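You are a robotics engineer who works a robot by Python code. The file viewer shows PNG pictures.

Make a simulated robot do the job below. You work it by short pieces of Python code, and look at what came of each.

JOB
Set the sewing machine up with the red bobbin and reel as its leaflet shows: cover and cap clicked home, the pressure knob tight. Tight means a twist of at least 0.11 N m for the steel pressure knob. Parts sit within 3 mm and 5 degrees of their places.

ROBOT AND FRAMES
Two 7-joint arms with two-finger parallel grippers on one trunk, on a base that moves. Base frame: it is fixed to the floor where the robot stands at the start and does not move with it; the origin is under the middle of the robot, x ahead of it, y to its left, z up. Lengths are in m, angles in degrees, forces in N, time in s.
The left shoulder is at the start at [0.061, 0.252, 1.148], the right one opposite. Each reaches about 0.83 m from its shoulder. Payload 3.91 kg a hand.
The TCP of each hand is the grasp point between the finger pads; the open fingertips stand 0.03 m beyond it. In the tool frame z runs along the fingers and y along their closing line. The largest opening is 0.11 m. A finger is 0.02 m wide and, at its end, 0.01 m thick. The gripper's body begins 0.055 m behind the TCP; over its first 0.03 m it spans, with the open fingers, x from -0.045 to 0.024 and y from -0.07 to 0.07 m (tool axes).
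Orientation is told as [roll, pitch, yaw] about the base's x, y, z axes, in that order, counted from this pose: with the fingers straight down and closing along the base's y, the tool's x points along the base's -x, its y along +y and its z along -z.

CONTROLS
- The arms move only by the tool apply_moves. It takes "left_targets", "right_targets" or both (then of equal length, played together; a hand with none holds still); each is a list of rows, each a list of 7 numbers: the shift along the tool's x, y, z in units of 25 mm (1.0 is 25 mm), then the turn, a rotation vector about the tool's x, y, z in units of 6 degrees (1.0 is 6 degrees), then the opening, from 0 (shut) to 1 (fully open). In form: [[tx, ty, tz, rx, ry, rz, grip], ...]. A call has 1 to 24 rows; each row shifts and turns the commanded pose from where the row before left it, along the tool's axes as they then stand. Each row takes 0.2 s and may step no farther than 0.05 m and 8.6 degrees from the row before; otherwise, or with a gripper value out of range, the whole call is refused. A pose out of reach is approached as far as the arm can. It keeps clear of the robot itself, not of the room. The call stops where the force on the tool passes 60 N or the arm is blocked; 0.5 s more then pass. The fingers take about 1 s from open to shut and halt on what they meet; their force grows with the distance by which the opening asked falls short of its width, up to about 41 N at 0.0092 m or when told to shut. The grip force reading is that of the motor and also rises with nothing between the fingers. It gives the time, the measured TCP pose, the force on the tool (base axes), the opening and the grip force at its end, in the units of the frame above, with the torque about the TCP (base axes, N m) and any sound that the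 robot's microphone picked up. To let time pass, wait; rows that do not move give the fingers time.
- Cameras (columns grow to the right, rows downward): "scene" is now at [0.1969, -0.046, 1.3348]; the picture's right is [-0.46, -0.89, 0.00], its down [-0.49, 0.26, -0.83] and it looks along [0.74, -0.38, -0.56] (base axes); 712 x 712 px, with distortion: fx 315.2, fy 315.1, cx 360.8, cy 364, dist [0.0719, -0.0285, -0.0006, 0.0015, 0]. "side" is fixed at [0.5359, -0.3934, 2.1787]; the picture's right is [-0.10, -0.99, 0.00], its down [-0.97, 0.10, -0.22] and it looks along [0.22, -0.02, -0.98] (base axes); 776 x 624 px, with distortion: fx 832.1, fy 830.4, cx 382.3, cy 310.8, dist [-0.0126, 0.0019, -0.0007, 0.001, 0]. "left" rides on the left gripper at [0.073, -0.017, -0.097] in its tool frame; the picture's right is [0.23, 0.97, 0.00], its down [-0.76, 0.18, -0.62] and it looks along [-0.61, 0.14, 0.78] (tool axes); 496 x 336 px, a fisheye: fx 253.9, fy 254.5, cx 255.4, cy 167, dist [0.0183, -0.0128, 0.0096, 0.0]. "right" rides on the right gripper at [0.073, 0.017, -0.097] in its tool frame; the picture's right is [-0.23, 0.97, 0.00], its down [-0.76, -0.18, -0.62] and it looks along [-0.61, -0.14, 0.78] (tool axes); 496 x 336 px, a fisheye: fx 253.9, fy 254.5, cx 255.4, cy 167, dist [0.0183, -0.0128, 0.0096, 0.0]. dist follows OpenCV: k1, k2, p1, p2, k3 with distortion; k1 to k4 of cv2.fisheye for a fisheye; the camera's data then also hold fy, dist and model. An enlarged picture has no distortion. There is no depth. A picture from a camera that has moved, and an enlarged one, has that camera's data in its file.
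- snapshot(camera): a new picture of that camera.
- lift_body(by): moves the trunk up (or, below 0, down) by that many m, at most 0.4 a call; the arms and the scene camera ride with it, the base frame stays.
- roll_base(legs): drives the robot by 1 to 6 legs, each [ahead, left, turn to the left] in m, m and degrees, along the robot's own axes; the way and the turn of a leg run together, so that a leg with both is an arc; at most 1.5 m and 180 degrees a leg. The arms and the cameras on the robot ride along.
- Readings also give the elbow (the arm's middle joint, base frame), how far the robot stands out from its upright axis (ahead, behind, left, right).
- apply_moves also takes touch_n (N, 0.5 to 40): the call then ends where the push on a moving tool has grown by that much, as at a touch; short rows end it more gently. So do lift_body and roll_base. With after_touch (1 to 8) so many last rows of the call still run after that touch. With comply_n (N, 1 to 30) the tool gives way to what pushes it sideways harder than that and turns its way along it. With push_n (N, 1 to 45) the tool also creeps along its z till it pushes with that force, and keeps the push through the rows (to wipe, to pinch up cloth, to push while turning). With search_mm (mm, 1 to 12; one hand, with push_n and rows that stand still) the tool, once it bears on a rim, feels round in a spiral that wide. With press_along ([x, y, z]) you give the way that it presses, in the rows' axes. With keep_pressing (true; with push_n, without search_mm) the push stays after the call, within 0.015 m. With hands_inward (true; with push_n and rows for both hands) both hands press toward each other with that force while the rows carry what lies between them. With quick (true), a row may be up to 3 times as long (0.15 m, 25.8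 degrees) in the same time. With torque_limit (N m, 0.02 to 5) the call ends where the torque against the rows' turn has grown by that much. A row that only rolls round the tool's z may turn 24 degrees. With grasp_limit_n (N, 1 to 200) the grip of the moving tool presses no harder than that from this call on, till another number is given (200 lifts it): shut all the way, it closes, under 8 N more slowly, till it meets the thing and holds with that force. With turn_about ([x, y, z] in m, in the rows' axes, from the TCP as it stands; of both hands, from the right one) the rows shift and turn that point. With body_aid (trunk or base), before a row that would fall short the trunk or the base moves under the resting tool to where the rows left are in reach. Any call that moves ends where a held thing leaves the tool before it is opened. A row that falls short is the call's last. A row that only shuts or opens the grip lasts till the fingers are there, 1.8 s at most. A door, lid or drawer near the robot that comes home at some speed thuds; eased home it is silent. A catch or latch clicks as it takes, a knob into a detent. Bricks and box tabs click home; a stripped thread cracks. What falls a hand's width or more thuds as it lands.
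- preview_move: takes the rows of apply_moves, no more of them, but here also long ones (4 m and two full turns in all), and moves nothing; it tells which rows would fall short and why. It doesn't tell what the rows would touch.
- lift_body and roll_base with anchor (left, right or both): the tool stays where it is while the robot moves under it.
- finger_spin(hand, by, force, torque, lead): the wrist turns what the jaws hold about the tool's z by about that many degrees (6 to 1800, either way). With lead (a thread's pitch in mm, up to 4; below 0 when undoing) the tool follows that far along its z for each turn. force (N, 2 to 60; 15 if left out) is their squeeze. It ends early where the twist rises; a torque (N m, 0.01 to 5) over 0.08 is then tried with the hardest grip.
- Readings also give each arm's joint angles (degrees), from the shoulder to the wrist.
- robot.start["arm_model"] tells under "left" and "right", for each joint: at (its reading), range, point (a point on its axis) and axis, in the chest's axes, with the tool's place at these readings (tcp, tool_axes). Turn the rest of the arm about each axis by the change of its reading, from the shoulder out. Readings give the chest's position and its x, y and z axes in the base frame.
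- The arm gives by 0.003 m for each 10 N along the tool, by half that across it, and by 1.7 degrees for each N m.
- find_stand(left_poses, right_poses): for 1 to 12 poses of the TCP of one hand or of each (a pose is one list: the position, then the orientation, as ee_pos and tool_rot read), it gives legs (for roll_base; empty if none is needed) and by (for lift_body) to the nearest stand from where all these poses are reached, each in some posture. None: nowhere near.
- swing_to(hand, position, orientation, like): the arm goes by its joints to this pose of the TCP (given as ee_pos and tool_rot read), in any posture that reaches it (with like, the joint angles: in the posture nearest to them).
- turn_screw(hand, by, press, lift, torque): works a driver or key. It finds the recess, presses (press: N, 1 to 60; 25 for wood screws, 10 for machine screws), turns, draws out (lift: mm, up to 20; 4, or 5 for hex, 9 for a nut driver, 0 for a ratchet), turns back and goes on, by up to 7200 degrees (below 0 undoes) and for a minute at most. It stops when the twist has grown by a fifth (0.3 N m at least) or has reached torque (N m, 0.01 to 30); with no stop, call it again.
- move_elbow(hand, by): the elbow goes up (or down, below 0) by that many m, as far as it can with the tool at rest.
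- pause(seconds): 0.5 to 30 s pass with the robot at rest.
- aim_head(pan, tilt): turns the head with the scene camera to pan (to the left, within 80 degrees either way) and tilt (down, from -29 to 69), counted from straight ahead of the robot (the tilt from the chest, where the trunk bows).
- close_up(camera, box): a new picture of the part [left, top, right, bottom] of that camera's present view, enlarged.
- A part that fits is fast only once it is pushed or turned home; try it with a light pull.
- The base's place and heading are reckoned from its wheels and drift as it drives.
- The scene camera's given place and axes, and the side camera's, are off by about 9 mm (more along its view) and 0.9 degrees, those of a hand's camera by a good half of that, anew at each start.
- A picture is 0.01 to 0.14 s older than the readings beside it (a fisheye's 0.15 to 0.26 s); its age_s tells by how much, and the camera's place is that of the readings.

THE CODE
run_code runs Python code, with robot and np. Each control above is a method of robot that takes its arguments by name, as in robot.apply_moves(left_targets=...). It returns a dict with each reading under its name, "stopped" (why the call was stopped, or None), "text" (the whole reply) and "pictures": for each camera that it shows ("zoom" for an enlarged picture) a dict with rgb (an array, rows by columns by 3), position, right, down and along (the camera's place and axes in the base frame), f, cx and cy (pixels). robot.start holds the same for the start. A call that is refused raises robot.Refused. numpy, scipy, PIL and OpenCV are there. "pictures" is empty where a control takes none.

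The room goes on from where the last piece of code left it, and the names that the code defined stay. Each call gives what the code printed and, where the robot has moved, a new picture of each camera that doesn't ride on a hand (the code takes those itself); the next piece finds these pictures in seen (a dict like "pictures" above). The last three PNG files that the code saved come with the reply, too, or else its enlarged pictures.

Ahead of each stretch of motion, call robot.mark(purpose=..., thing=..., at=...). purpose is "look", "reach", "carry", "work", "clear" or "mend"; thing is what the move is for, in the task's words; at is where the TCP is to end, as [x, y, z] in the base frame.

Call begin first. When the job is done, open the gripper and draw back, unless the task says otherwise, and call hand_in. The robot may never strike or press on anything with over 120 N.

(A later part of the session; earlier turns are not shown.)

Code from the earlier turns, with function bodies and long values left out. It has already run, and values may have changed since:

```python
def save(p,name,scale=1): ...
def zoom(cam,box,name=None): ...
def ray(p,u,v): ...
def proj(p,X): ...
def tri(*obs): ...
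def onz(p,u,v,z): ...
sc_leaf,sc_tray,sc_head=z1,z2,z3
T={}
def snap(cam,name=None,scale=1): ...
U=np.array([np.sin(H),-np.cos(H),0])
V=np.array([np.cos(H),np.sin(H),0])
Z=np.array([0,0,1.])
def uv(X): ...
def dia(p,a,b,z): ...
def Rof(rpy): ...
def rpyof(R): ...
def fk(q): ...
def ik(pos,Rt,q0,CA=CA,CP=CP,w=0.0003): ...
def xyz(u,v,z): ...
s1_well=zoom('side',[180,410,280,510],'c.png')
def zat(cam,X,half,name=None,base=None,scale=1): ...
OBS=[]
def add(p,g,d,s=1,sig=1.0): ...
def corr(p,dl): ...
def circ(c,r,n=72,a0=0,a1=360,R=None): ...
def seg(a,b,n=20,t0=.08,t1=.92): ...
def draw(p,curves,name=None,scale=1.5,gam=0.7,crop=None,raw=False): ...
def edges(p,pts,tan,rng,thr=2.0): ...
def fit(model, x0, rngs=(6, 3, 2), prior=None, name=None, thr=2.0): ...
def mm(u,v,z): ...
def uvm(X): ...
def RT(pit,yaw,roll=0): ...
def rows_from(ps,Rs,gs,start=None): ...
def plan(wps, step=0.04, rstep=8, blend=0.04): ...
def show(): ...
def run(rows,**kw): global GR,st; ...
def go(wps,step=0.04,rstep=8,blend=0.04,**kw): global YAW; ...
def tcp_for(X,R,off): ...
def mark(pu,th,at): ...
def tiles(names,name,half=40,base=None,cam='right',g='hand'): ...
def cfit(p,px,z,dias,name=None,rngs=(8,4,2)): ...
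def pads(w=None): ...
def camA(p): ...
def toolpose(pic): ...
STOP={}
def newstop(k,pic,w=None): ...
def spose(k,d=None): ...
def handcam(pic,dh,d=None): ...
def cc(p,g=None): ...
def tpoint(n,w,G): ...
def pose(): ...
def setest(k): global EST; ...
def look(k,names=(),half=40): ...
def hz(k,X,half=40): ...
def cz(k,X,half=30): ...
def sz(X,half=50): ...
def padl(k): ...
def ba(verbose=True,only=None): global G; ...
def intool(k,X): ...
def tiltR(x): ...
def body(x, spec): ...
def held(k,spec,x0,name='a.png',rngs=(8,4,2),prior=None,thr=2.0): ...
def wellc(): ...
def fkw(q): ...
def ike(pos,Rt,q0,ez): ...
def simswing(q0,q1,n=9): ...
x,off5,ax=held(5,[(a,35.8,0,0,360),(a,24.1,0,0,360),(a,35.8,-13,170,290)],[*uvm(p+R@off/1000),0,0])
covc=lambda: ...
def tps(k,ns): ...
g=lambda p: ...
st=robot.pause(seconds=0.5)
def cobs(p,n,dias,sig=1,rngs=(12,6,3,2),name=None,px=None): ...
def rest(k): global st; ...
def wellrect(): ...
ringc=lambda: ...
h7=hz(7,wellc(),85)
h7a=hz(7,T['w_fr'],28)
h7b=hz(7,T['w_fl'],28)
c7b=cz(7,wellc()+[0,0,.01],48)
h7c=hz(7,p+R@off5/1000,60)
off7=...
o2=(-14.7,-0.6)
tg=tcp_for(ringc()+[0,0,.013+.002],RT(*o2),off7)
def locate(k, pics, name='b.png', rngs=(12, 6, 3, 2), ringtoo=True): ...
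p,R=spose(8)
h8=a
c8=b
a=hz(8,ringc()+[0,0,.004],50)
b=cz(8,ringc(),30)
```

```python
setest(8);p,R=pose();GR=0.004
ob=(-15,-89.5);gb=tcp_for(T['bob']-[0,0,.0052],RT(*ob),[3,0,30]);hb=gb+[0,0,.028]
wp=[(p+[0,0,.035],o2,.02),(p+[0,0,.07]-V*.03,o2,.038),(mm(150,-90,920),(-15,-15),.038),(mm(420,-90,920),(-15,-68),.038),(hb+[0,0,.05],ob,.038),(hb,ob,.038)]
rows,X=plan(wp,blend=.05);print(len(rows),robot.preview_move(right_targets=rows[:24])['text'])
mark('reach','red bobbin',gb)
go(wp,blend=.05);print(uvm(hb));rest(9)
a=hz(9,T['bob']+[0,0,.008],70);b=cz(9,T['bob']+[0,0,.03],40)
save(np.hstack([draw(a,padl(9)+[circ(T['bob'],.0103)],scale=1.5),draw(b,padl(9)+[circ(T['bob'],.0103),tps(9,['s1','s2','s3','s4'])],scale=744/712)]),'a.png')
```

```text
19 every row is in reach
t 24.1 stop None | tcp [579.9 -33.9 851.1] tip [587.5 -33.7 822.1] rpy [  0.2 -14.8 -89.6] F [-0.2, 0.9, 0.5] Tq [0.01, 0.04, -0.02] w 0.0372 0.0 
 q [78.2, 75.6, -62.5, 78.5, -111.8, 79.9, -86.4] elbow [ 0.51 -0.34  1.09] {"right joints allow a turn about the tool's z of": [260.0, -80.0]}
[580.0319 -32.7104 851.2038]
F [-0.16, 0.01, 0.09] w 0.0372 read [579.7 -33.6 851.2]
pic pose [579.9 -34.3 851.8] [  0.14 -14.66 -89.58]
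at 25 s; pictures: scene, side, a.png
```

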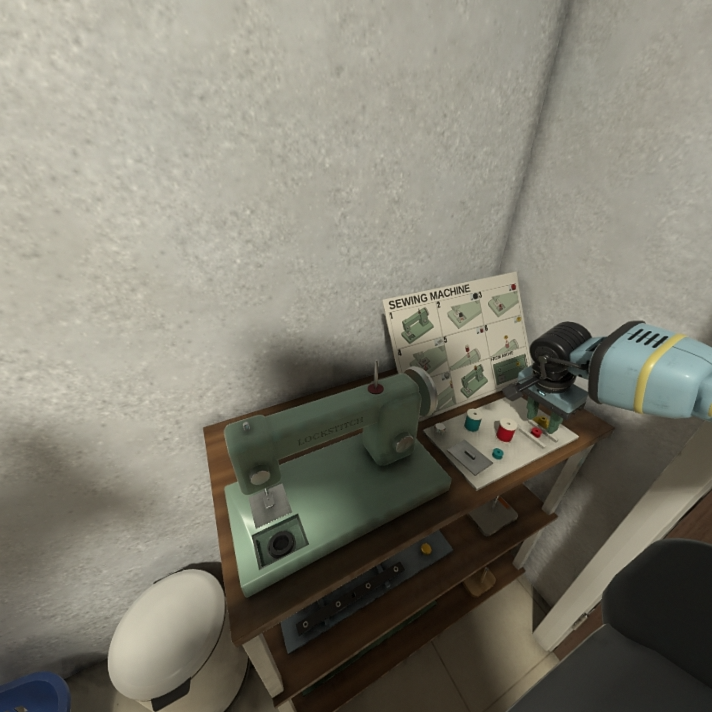

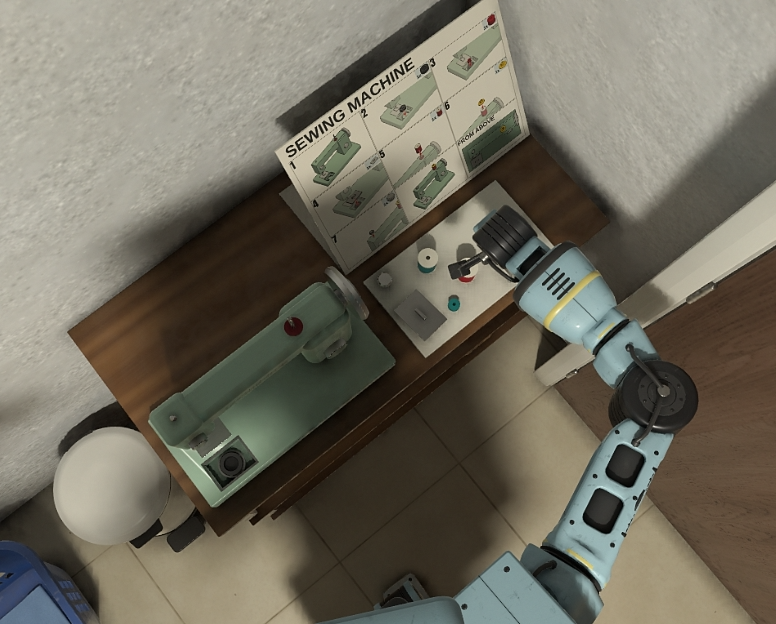

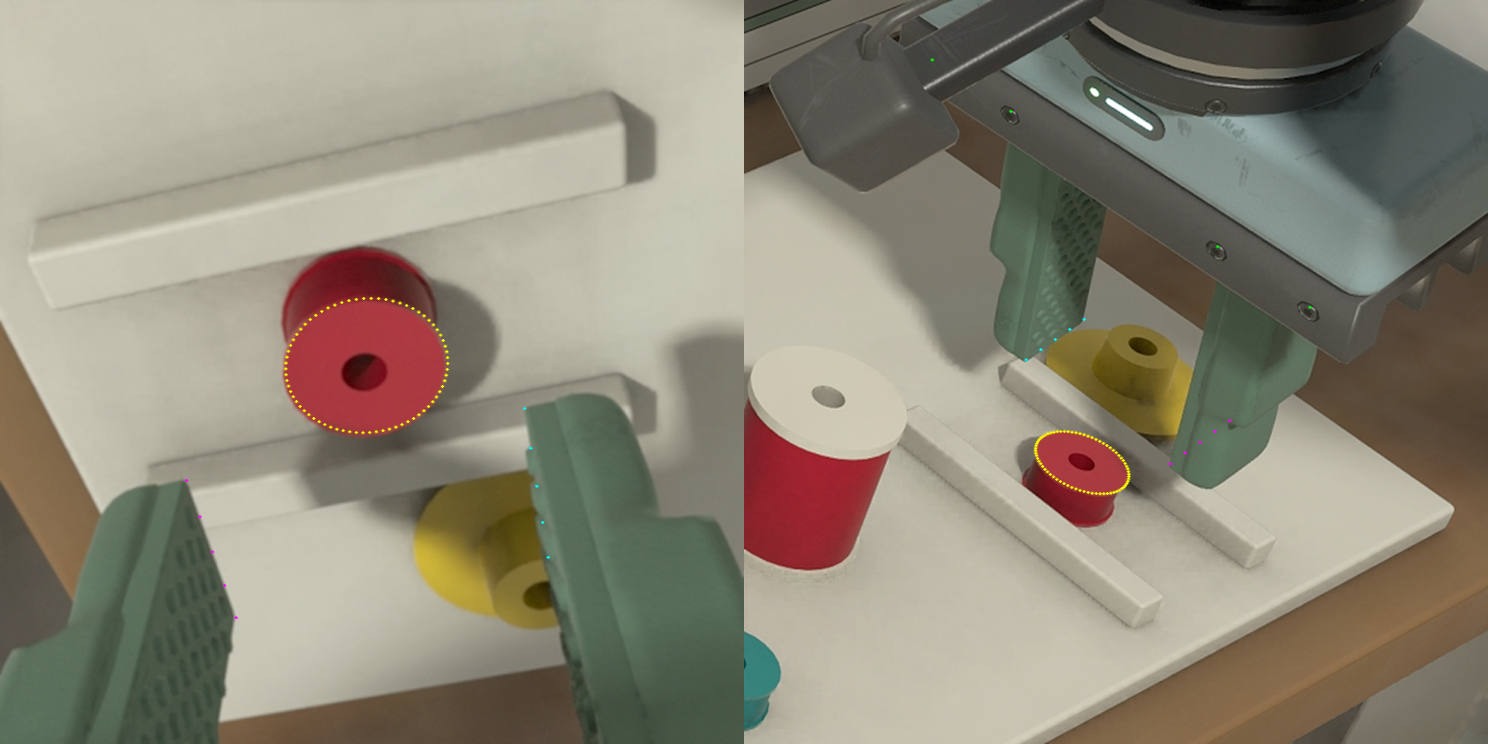

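```python
h9=hz(9,T['bob'],28);cobs(h9,'bob',[20.5,5.7]);c9=b
add(a,'hand',{'@9:mp':(185,481),'@9:mm':(235,619),'@9:pp':(526,408)},1.5,1)
add(b,'sc1',{'@9:s2':(1010-744,115.5),'@9:s3':(1216.5-744,250.5),'@9:s4':(1308.5-744,311.5),'@9:pp':(1025-744,361),'@9:pm':(1084-744,321),'bob':(1081.5-744,462),'cap':(1143.5-744,346),'reel':(828.5-744,397)},744/712,1)
ba(False,only=['bob','cap','reel'])
c9w=cz(9,ringc(),35);s9w=sz(ringc(),50)
x,_,_=held(9,[(p_,d,0,0,360) for p_ in(c9w,s9w) for d in(35.8,24.1)],[*uvm(ringc()+[0,0,.007]),0,0],name='b.png',rngs=(3,2),thr=.7)
print(uvm(ringc()+[0,0,.007]));caseoff=mm(*x[:3])-ringc()
```

```text
fit [583.96 -32.84 800.51] med 0.48 n 144
rms 0.5546428189686273
stop 7 [-0.05 -0.56 -0.08  0.09  0.15  0.01 35.23] [  6.2 -18.3 866.4] [  0.43 -14.46  -0.47]
stop 8 [-0.6  -0.87 -0.33 -0.02 -0.05 -0.06  4.  ] [  8.2 -13.8 840.3] [ -0.44 -14.62  -0.41]
stop 9 [ 0.02 -0.17 -0.91 -0.   -0.07 -0.01 37.52] [580.  -34.3 850.9] [  0.2 -14.7 -89.6]
bob [584.4 -32.9 799.2] [0.6 0.5 0.6]
cap [630.3 -14.7 801.6] [0.7 0.6 0.7]
reel [514.1  -7.6 831.2] [0.6 0.4 0.6]
fit [  7.69  -8.6  806.61   0.94   0.08] med 0.39 n 255
in tool [ 564.67   30.1  -102.25] level at pitch -14.77 roll -0.77
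[  7.6148  -8.3369 805.9818]
at 25 s; pictures: b.png
```

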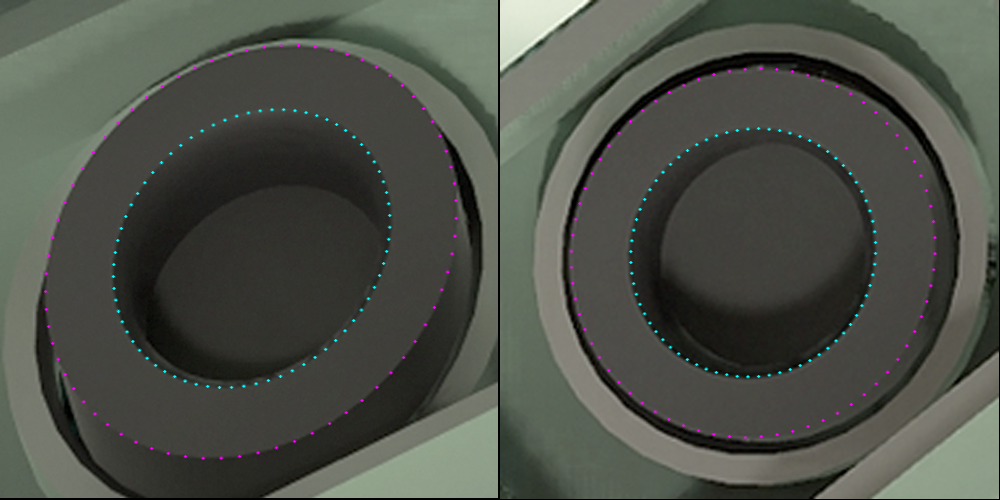

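```python
setest(9)
gb=tcp_for(T['bob']-[0,0,.0054],RT(*ob),[2.5,0,30]);print(uvm(gb))
go([(gb,ob,.032)],step=.015)
rest(10)
a=hz(10,T['bob'],40);b=cz(10,T['bob']+[0,0,.03],40)
x,off,ax=held(10,[(a,20.6,0,0,360),(a,5.7,0,0,360),(a,20.6,-11,130,230)],[*uvm(T['bob']),0,0],name='b.png',prior=lambda x:x[3:]/.1,rngs=(14,6,3,2))
print(intool(10,T['bob']))
save(np.hstack([draw(a,padl(10)+[circ(T['bob'],.0103)],scale=1.5),draw(b,padl(10)+[circ(T['bob'],.0103),tps(10,['s1','s2','s3','s4'])],scale=744/712)]),'a.png')
```

```text
[579.0695 -32.9279 823.4143]
t 25.5 stop None | tcp [578.  -33.3 823. ] tip [585.8 -33.2 794. ] rpy [  0.1 -15.2 -89.4] F [-0.5, -1.3, 0.6] Tq [0.0, 0.01, 0.0] w 0.033 0.1 
 q [78.3, 73.8, -66.5, 76.2, -112.3, 76.1, -85.5] elbow [ 0.51 -0.33  1.08] {"right joints allow a turn about the tool's z of": [260.0, -80.0]}
F [0.04, -0.06, -0.23] w 0.033 read [578.  -33.3 823.1]
pic pose [577.9 -31.7 822.6] [ -0.11 -15.13 -89.42]
fit [583.67 -31.96 798.44  -0.02  -0.  ] med 0.21 n 193
in tool [ 0.77 -0.32 24.81] level at pitch -15.13 roll -0.09
[-0.13 -1.25 24.28]
at 26 s; pictures: scene, side, b.png, a.png
```

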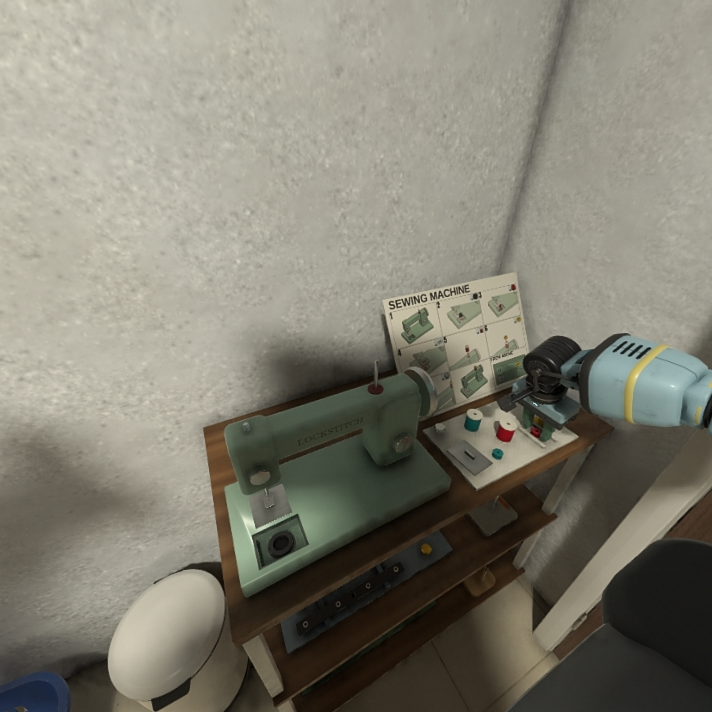

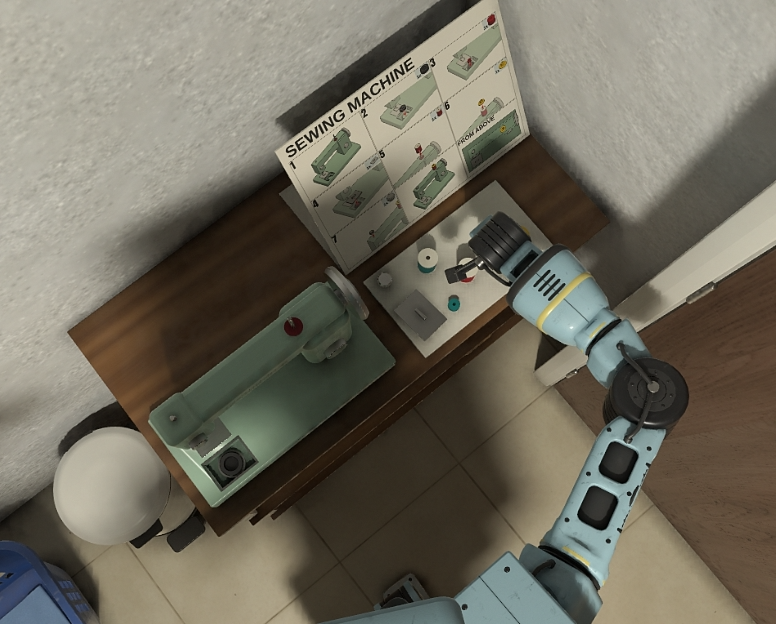

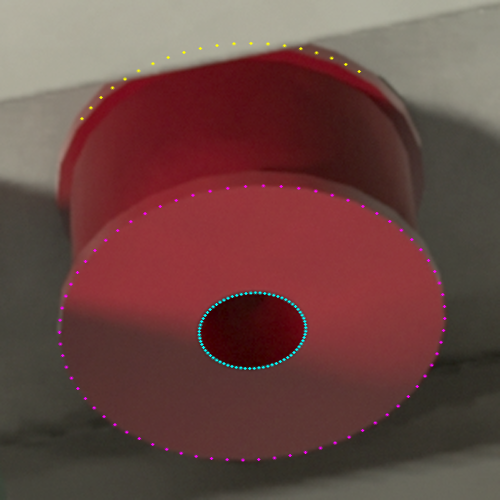

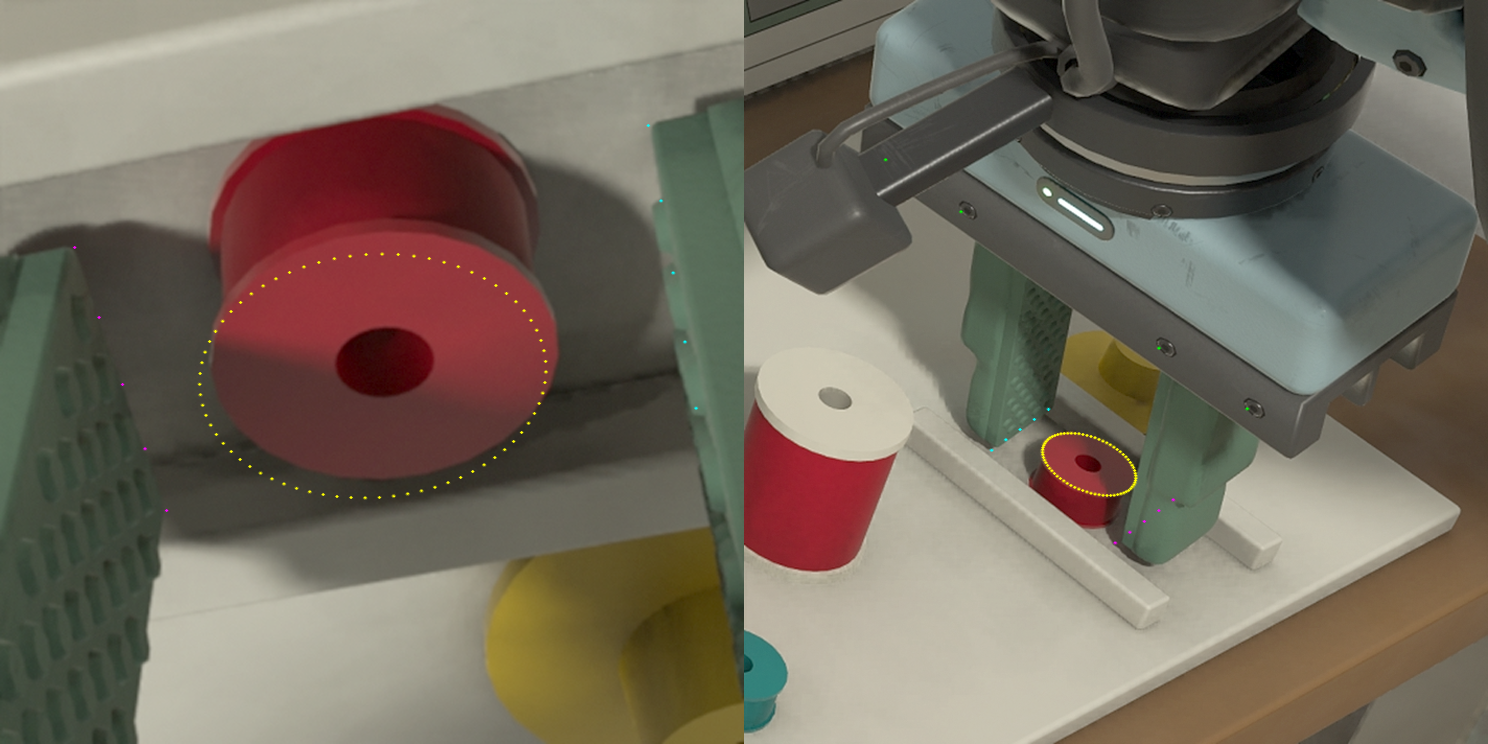

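```python
run([[0,0,0,0,0,0,0]],grasp_limit_n=16)
look(11);a=hz(11,T['bob'],40)
x,offb,ax=held(11,[(a,20.6,0,0,360),(a,5.7,0,0,360)],[*uvm(T['bob']),0,0],name='b.png',rngs=(14,6,3,2))
```

```text
t 27.3 stop None | tcp [578.  -33.3 823.1] tip [585.8 -33.1 794.1] rpy [  0.2 -15.2 -89.4] F [0.4, 0.2, 0.2] Tq [0.0, 0.0, 0.01] w 0.0192 15.5 
 q [78.3, 73.9, -66.5, 76.3, -112.3, 76.1, -85.5] elbow [ 0.51 -0.33  1.08] {'left_mean force': [0.06, 0.09, 0.05], 'right_mean force': [0.05, -0.04, 0.16], "right joints allow a turn about the tool's z of": [260.0, -80.0]}
pic pose [578.  -31.7 822.6] [ -0.12 -15.14 -89.43]
fit [582.79 -31.59 799.24   0.     0.51] med 0.3 n 129
in tool [ 1.49  0.14 23.79] level at pitch -15.64 roll -0.12
at 27 s; pictures: scene, side, b.png
```

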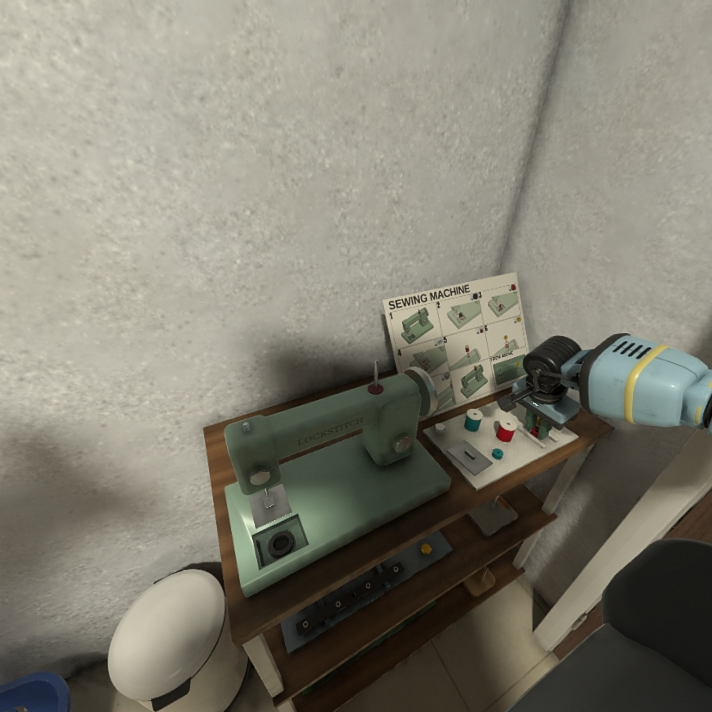

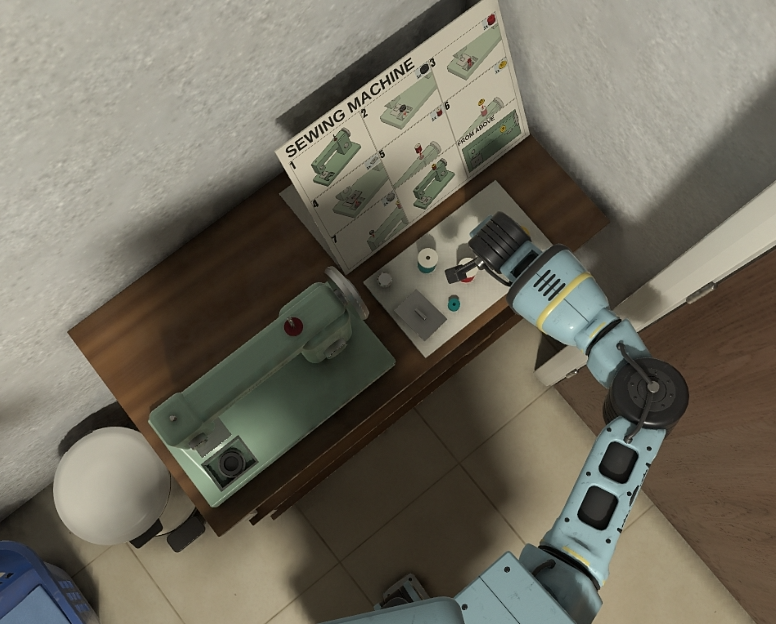

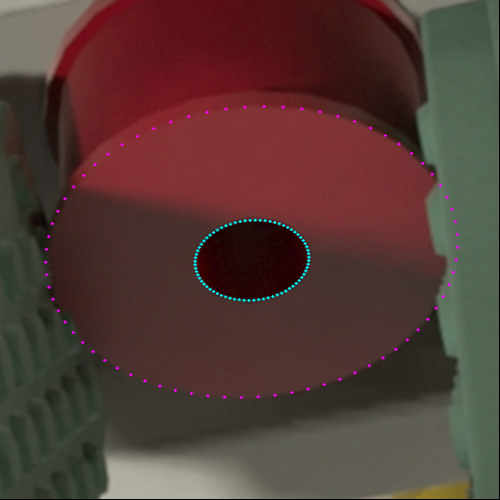

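```python
offb=np.array([1.0,0.1,24.4]);o2=(-15.1,-0.6)
casec=lambda:ringc()+caseoff-[0,0,.0003]
p,R=pose();hv=tcp_for(casec()+[0,0,.011+.012],RT(*o2),offb)
wp=[(p+[0,0,.075],ob,0),(mm(420,-90,915),(-15,-62),0),(mm(150,-80,915),(-15,-12),0),(hv+[0,0,.035]-V*.008,o2,0),(hv,o2,0)]
mark('carry','red bobbin',hv-[0,0,.015])
go(wp,blend=.05);print(uvm(hv));rest(12)
a=hz(12,wellc(),95);b=cz(12,wellc(),45);p,R=spose(12)
save(np.hstack([draw(a,wellrect()+[circ(casec(),.018),circ(p+R@offb/1000,.0103)],scale=1.5),draw(b,wellrect()+[circ(casec(),.018),tps(12,['s1','s2','s3','s4']),circ(p+R@offb/1000,.0103)],scale=744/712)]),'a.png')
```

```text
t 31.7 stop None | tcp [  8.  -12.1 853.2] tip [  8.   -4.6 824.1] rpy [  0.2 -14.4  -0.8] F [0.5, -1.6, 0.6] Tq [0.0, 0.0, 0.03] w 0.0192 16.0 
 q [89.8, 24.4, -79.3, 106.8, -127.0, 93.1, -101.4] elbow [ 0.3  -0.15  1.02] {"right joints allow a turn about the tool's z of": [300.0, -80.0]}
[  7.7313 -13.9943 853.1286]
F [-0.08, 0.1, -0.48] w 0.0192 read [  8.3 -12.1 853.2]
pic pose [  8.9 -12.1 853.4] [  0.08 -14.42  -0.82]
at 32 s; pictures: scene, side, a.png
```

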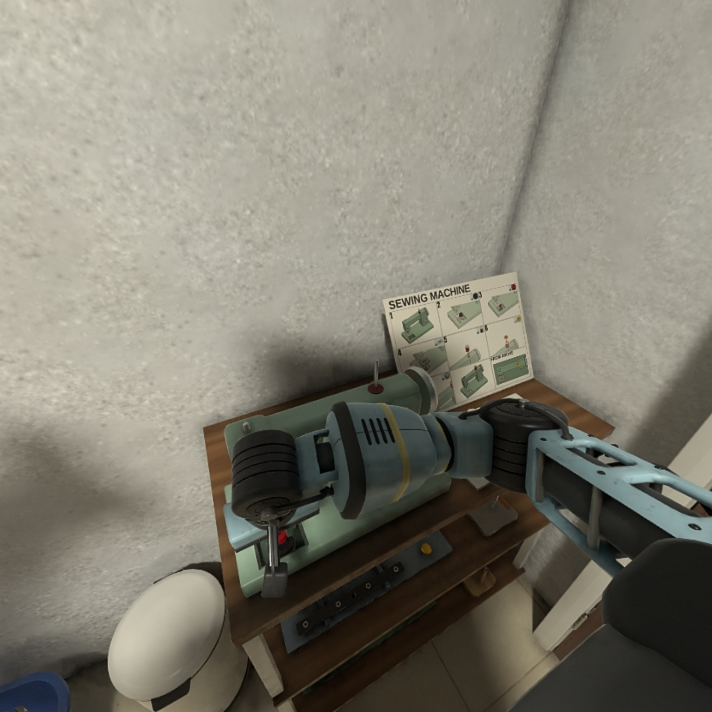

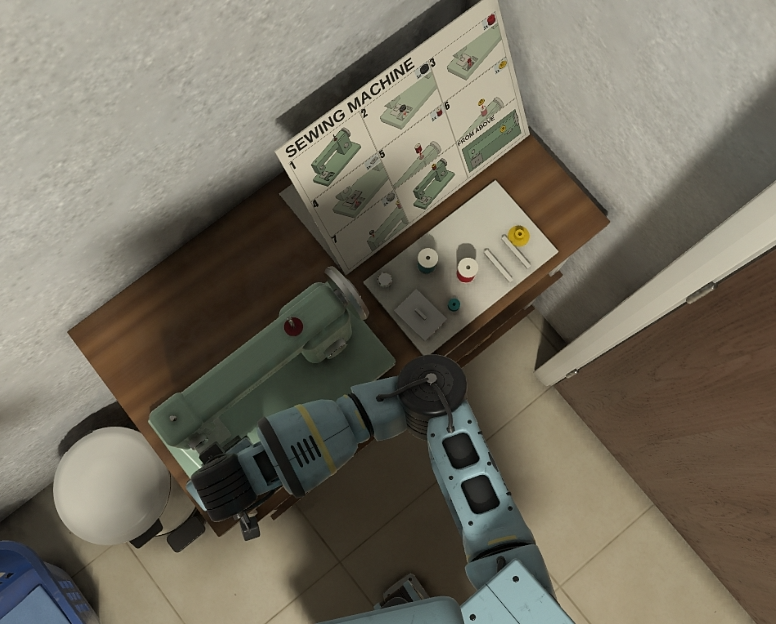

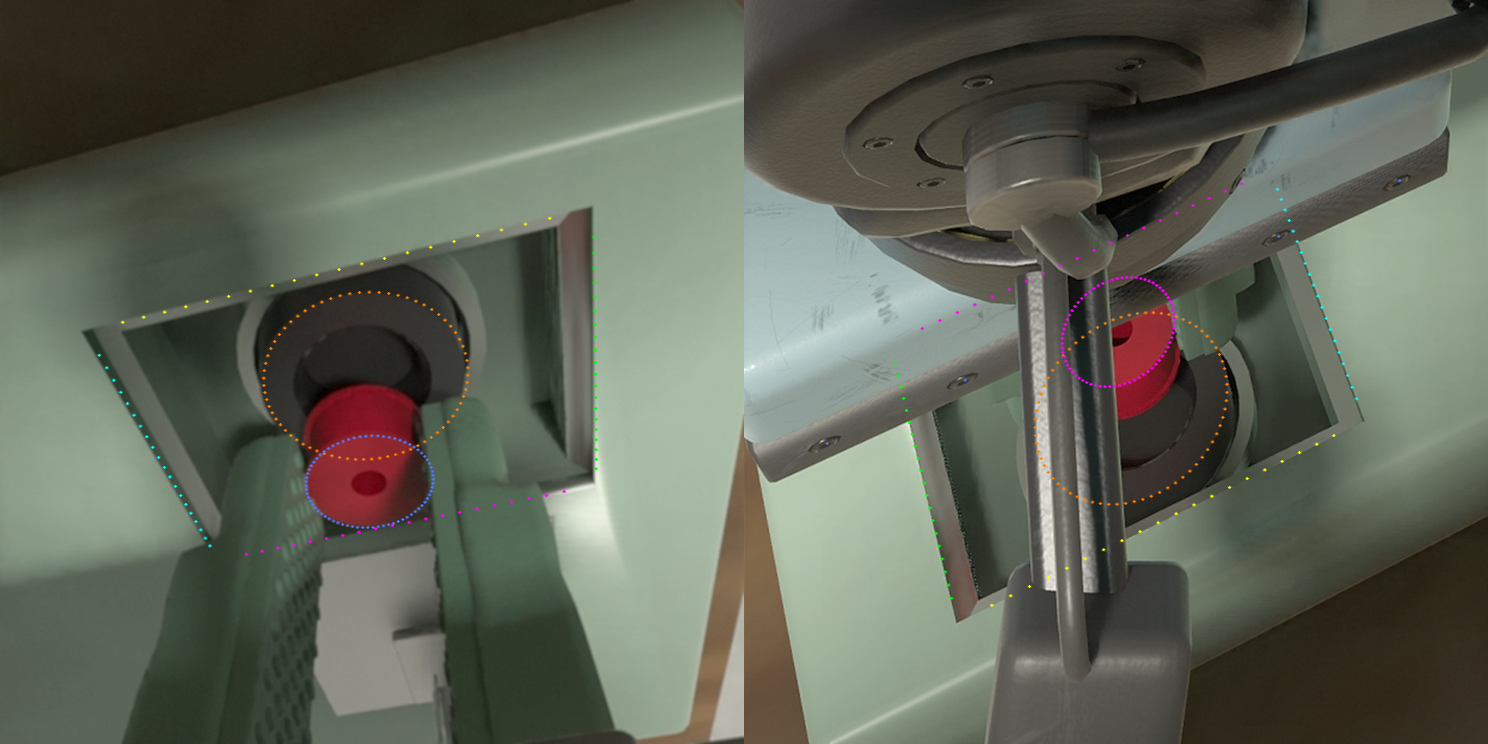

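```python
add(a,'hand',dict(w_fr=(81,331),w_fl=(593,207),w_bl=(594,485)),1.5,.8)
add(b,'sc1',{'@12:s1':(824-744,444),'@12:s2':(963-744,381),'@12:s3':(1275-744,237.5),'@12:s4':(1396-744,182),'w_fr':(1364.5-744,420),'w_fl':(957-744,622)},744/712,1)
ba(False)
p,R=spose(12);a=hz(12,p+R@offb/1000-[0,0,.01],48);b=cz(12,casec()+[0,0,.01],25)
x,offb2,ax=held(12,[(a,20.6,0,30,150),(a,20.6,0,200,350),(a,5.7,0,0,360),(a,20.6,-11,210,330),(b,20.6,0,265,350),(b,20.6,-11,270,340)],[*uvm(p+R@offb/1000),0,0],name='b.png',rngs=(4,3,2))
xc,_,_=held(12,[(a,35.8,0,190,380),(a,24.1,0,200,350),(b,35.8,0,265,360),(b,24.1,0,265,350)],[*uvm(casec()),0,0],name='a.png',rngs=(3,2),thr=.7,prior=lambda x:x[3:]/.1)
print(uvm(casec()))
```

```text
rms 0.5459502084888818
stop 10 [ 0. -0.  0. -0. -0. -0. 33.] [577.9 -31.7 822.6] [ -0.11 -15.13 -89.42]
stop 11 [-0.   0.  -0.  -0.  -0.   0.  19.2] [578.  -31.7 822.6] [ -0.12 -15.14 -89.43]
stop 12 [ 0.08  0.34 -0.36 -0.01 -0.05 -0.   19.2 ] [  8.6 -11.8 853. ] [  0.05 -14.46  -0.81]
fit [  8.57  -7.1  829.37  -1.05  -0.3 ] med 0.31 n 149
in tool [ 1.34  0.12 24.05] level at pitch -15.50 roll 0.38
fit [  7.86  -9.35 807.47  -0.01  -0.01] med 0.14 n 143
in tool [ 8.99  0.78 44.69] level at pitch -14.47 roll 0.06
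[  7.8138  -8.7238 806.44  ]
at 32 s; pictures: b.png, a.png
```

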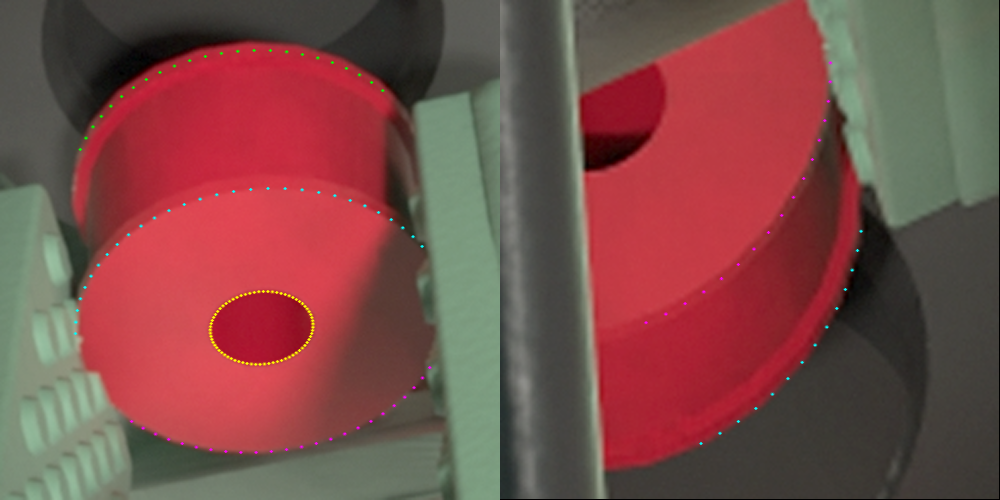

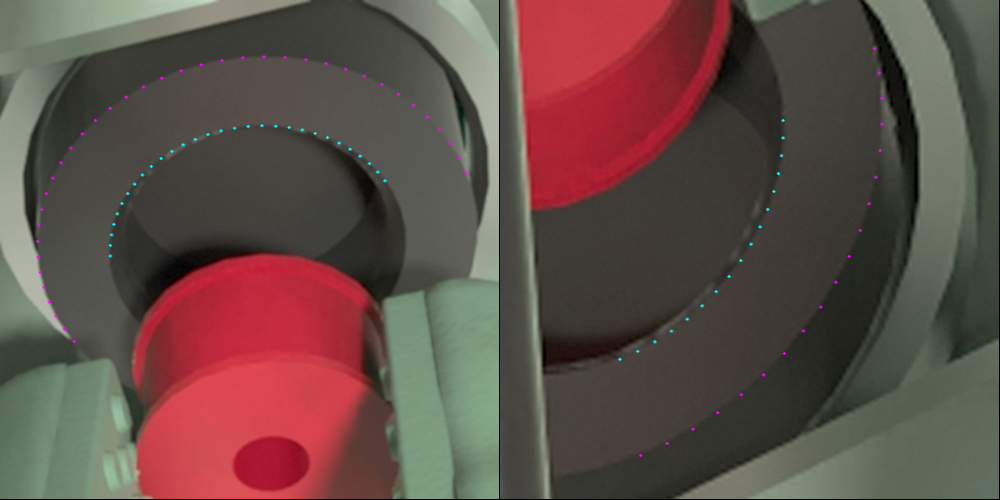

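```python
def nudge(d,n=1,g=None,**kw):
    p,R=pose();d=np.atleast_2d(np.array(d,float));ps=[];last=np.zeros(3)
    for dd in d:
        for i in range(n):
            e=last+(dd-last)*(i+1)/n;ps.append(p+(e[0]*U+e[1]*V+e[2]*Z)/1000)
        last=dd
    return run(rows_from(ps,[R]*len(ps),[GR if g is None else g]*len(ps)),**kw)
nudge([[-.7,-2.0,-5],[-.7,-2.0,-9]])
rest(13)
p,R=spose(13);a=hz(13,p+R@offb/1000-[0,0,.006],48);b=cz(13,casec()+[0,0,.006],25)
x,offb2,ax=held(13,[(a,20.6,0,30,150),(a,20.6,0,200,350),(a,5.7,0,0,360),(a,20.6,-11.5,210,330)],[*uvm(p+R@offb/1000),0,0],name='b.png',rngs=(4,3,2))
xc,_,_=held(13,[(a,35.8,0,190,350),(a,24.1,0,215,335)],[*uvm(casec()),0,0],name='a.png',rngs=(9,5,3,2),thr=.7,prior=lambda x:x[3:]/.1)
print(x[:3]-xc[:3]);draw(b,[circ(casec(),.012)],'c.png',1,.5)
```

```text
t 32.9 stop None | tcp [  7.4 -13.7 845.2] tip [  7.4  -6.3 816.1] rpy [  0.2 -14.4  -0.8] F [-1.2, -0.7, 0.0] Tq [0.01, -0.02, -0.01] w 0.0192 15.6 
 q [89.1, 24.4, -80.0, 106.5, -127.9, 92.4, -101.1] elbow [ 0.3  -0.15  1.01] {"right joints allow a turn about the tool's z of": [300.0, -80.0]}
F [-0.04, 0.46, -0.02] w 0.0192 read [  7.1 -13.8 845.6]
pic pose [  7.  -13.5 845.2] [ -0.02 -14.54  -0.76]
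fit [  6.85  -9.05 821.95  -1.03  -0.24] med 0.25 n 149
in tool [ 1.58  0.19 23.59] level at pitch -15.57 roll 0.25
fit [  6.99  -9.01 807.95  -0.01   0.  ] med 0.02 n 103
in tool [ 5.05  0.05 37.16] level at pitch -14.55 roll -0.02
[-0.1432 -0.0447 14.0044]
at 33 s; pictures: scene, side, b.png, a.png, c.png
```

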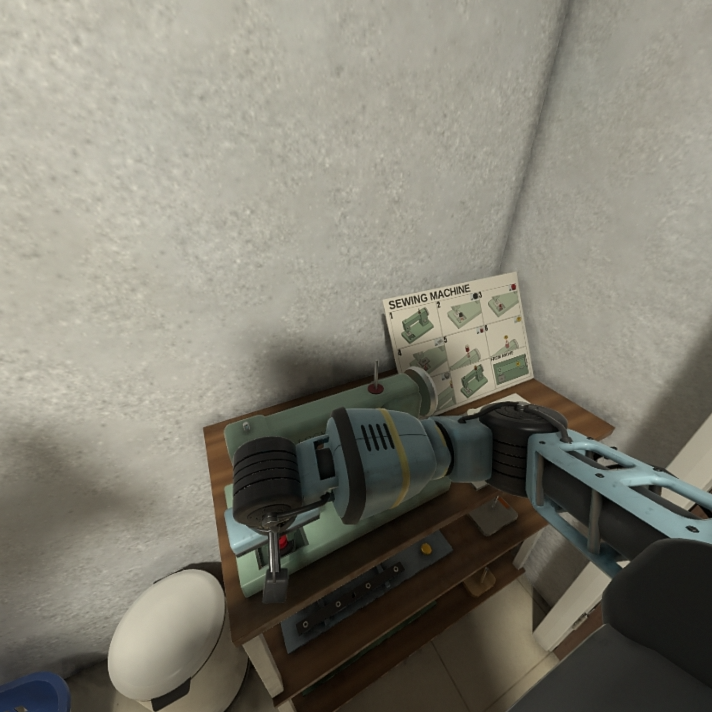

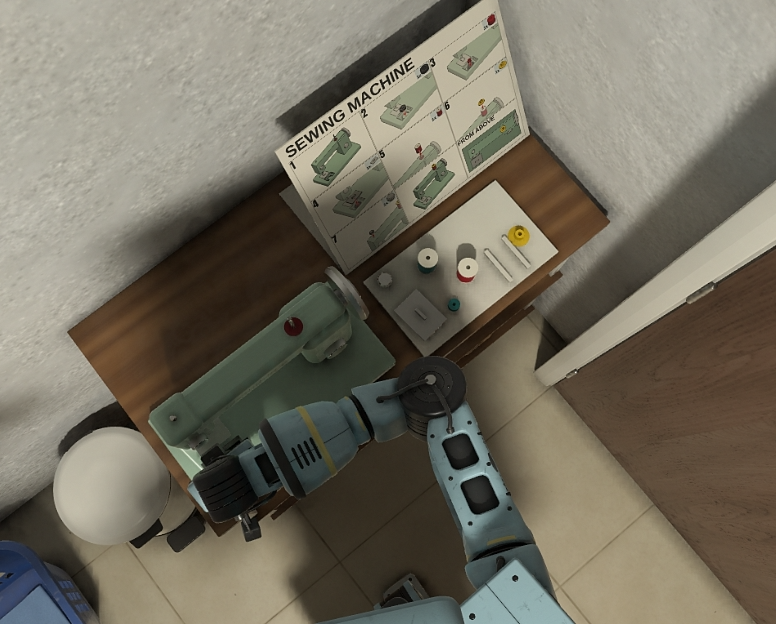

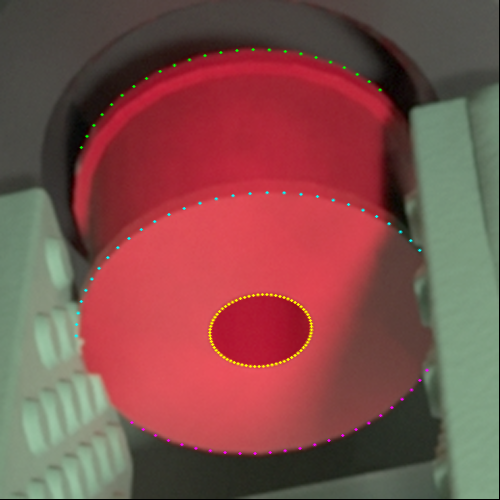

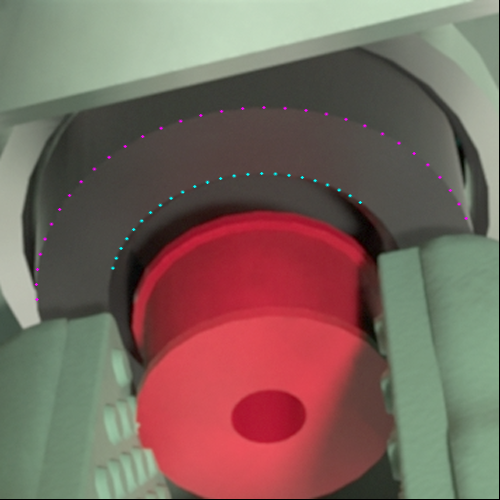

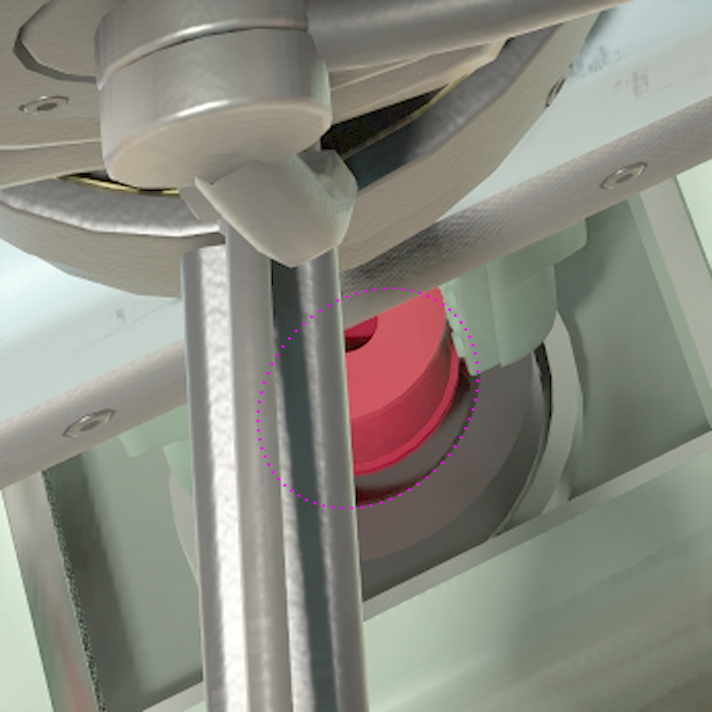

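```python
nudge([0.1,0,-6.0],3,touch_n=3)
rest(14)
p,R=spose(14);a=hz(14,p+R@offb/1000-[0,0,.006],48)
x,offb2,ax=held(14,[(a,20.6,0,30,150),(a,20.6,0,200,350),(a,5.7,0,0,360)],[*uvm(p+R@offb/1000),0,0],name=None,rngs=(4,3,2))
xc,_,_=held(14,[(a,35.8,0,205,335),(a,24.1,0,215,335)],[*uvm(casec()),0,0],name='a.png',rngs=(9,5,3,2),thr=.7,prior=lambda x:x[3:]/.1)
print(x[:3]-xc[:3])
```

```text
t 34.8 stop stopped in row 3 (right hand): the force on the tool changed by as much as was asked; the commanded pose now lies on the row's line, as far along as the tool got | tcp [  8.3 -14.5 838.9] tip [  8.3  -7.  809.8] rpy [  0.2 -14.4  -0.8] F [0.3, 0.1, 0.5] Tq [0.03, -0.02, 0.02] w 0.0192 15.6 
 q [88.7, 24.3, -80.3, 106.1, -128.3, 91.8, -101.2] elbow [ 0.3  -0.15  1.01] {"right joints allow a turn about the tool's z of": [300.0, -80.0], 'stopped in row 3 (right hand)': "the force on the tool changed by as much as was asked; the commanded pose now lies on the row's line, as far along as the tool got"}
F [0.22, -0.02, 0.46] w 0.0192 read [  8.3 -14.5 839. ]
pic pose [  7.3 -13.8 838.2] [ -0.04 -14.47  -0.82]
fit [  7.2   -9.51 815.02  -1.15  -0.26] med 0.24 n 124
in tool [ 1.63  0.19 23.5 ] level at pitch -15.62 roll 0.25
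fit [  7.32  -9.79 806.73   0.     0.  ] med 0.0 n 97
in tool [ 3.97  0.07 31.46] level at pitch -14.47 roll -0.04
[-0.1214  0.2807  8.2893]
at 35 s; pictures: scene, side, a.png
```

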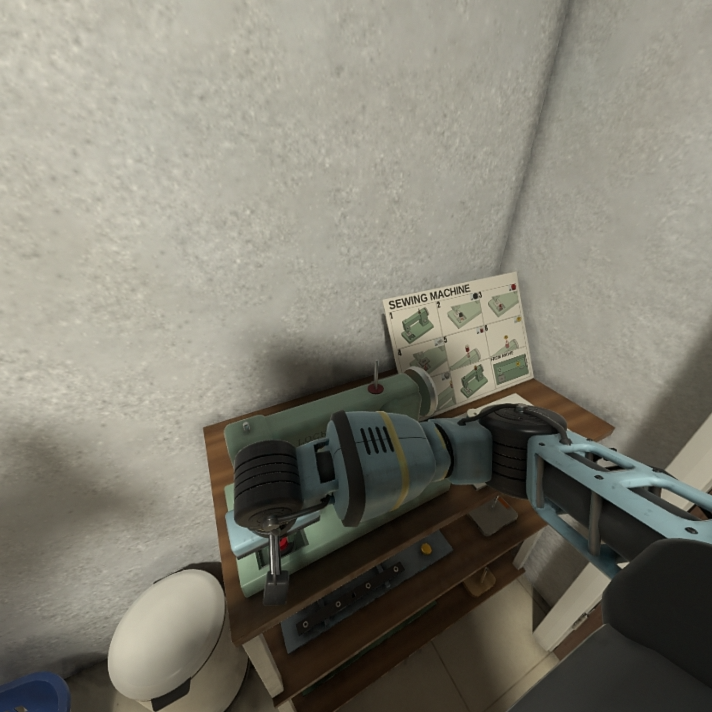

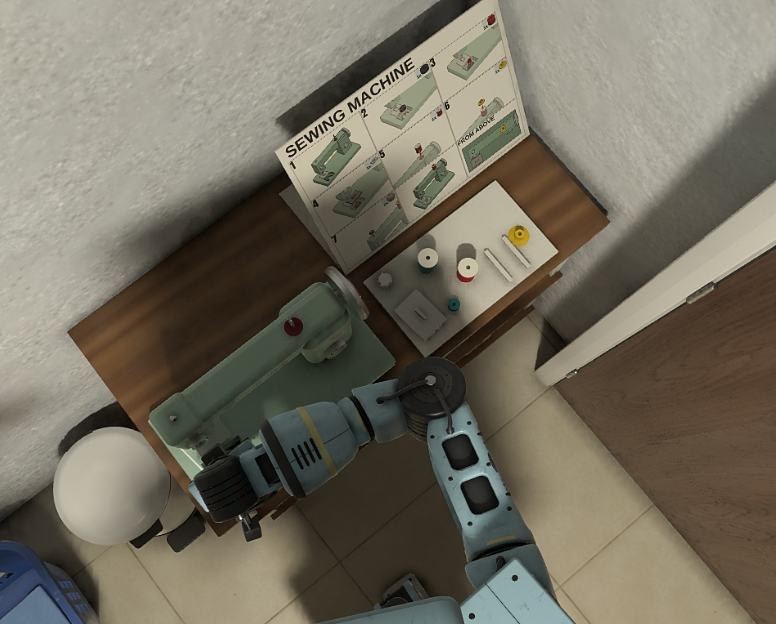

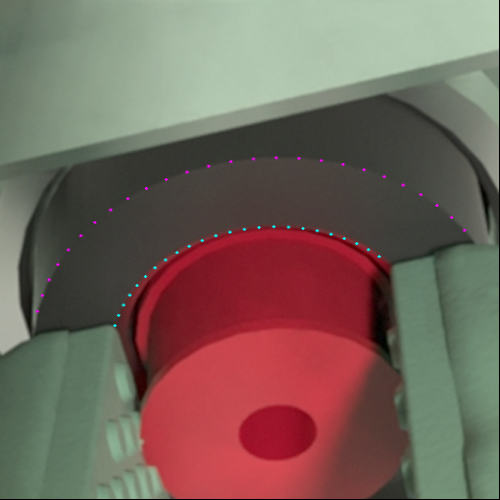

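```python
p,R=pose();mark('clear','red bobbin',p)
run([[0,0,0,0,0,0,.028/.11]])
rest(15)
a=hz(15,casec(),48);b=cz(15,casec(),25)
x,_,_=held(15,[(a,20.6,0,0,360),(a,5.7,0,0,360)],[*uvm(casec()),0,0],name=None,rngs=(9,4,3,2))
xc,_,_=held(15,[(a,35.8,0,205,335),(a,35.8,0,60,120)],[*uvm(casec()),0,0],name=None,rngs=(9,5,3,2),thr=.7,prior=lambda x:x[3:]/.1)
print(x[:3]-xc[:3]);save(np.hstack([draw(a,[],scale=1.5),draw(b,[],scale=744/712)]),'a.png')
```

```text
t 36.2 stop None | tcp [  8.3 -14.6 839. ] tip [  8.3  -7.1 809.9] rpy [  0.2 -14.4  -0.8] F [-0.1, -0.3, -0.2] Tq [-0.01, 0.01, 0.01] w 0.0304 0.0 
 q [88.7, 24.3, -80.3, 106.1, -128.3, 91.8, -101.2] elbow [ 0.3  -0.15  1.01] {'left_mean force': [-0.24, -0.11, 0.33], 'right_mean force': [-0.3, 0.14, -0.09], "right joints allow a turn about the tool's z of": [300.0, -80.0]}
F [0.1, 0.06, -0.33] w 0.0275 read [  8.3 -14.6 839. ]
pic pose [  7.2 -13.8 838.3] [ -0.04 -14.48  -0.82]
fit [  7.22  -8.91 807.39  -0.2   -0.09] med 0.25 n 144
in tool [ 3.04  0.09 31.12] level at pitch -14.68 roll 0.05
fit [  7.15  -9.5  806.76  -0.    -0.01] med 0.02 n 88
in tool [ 3.76  0.15 31.58] level at pitch -14.48 roll -0.03
[0.0685 0.5856 0.6312]
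at 37 s; pictures: scene, side, a.png
```

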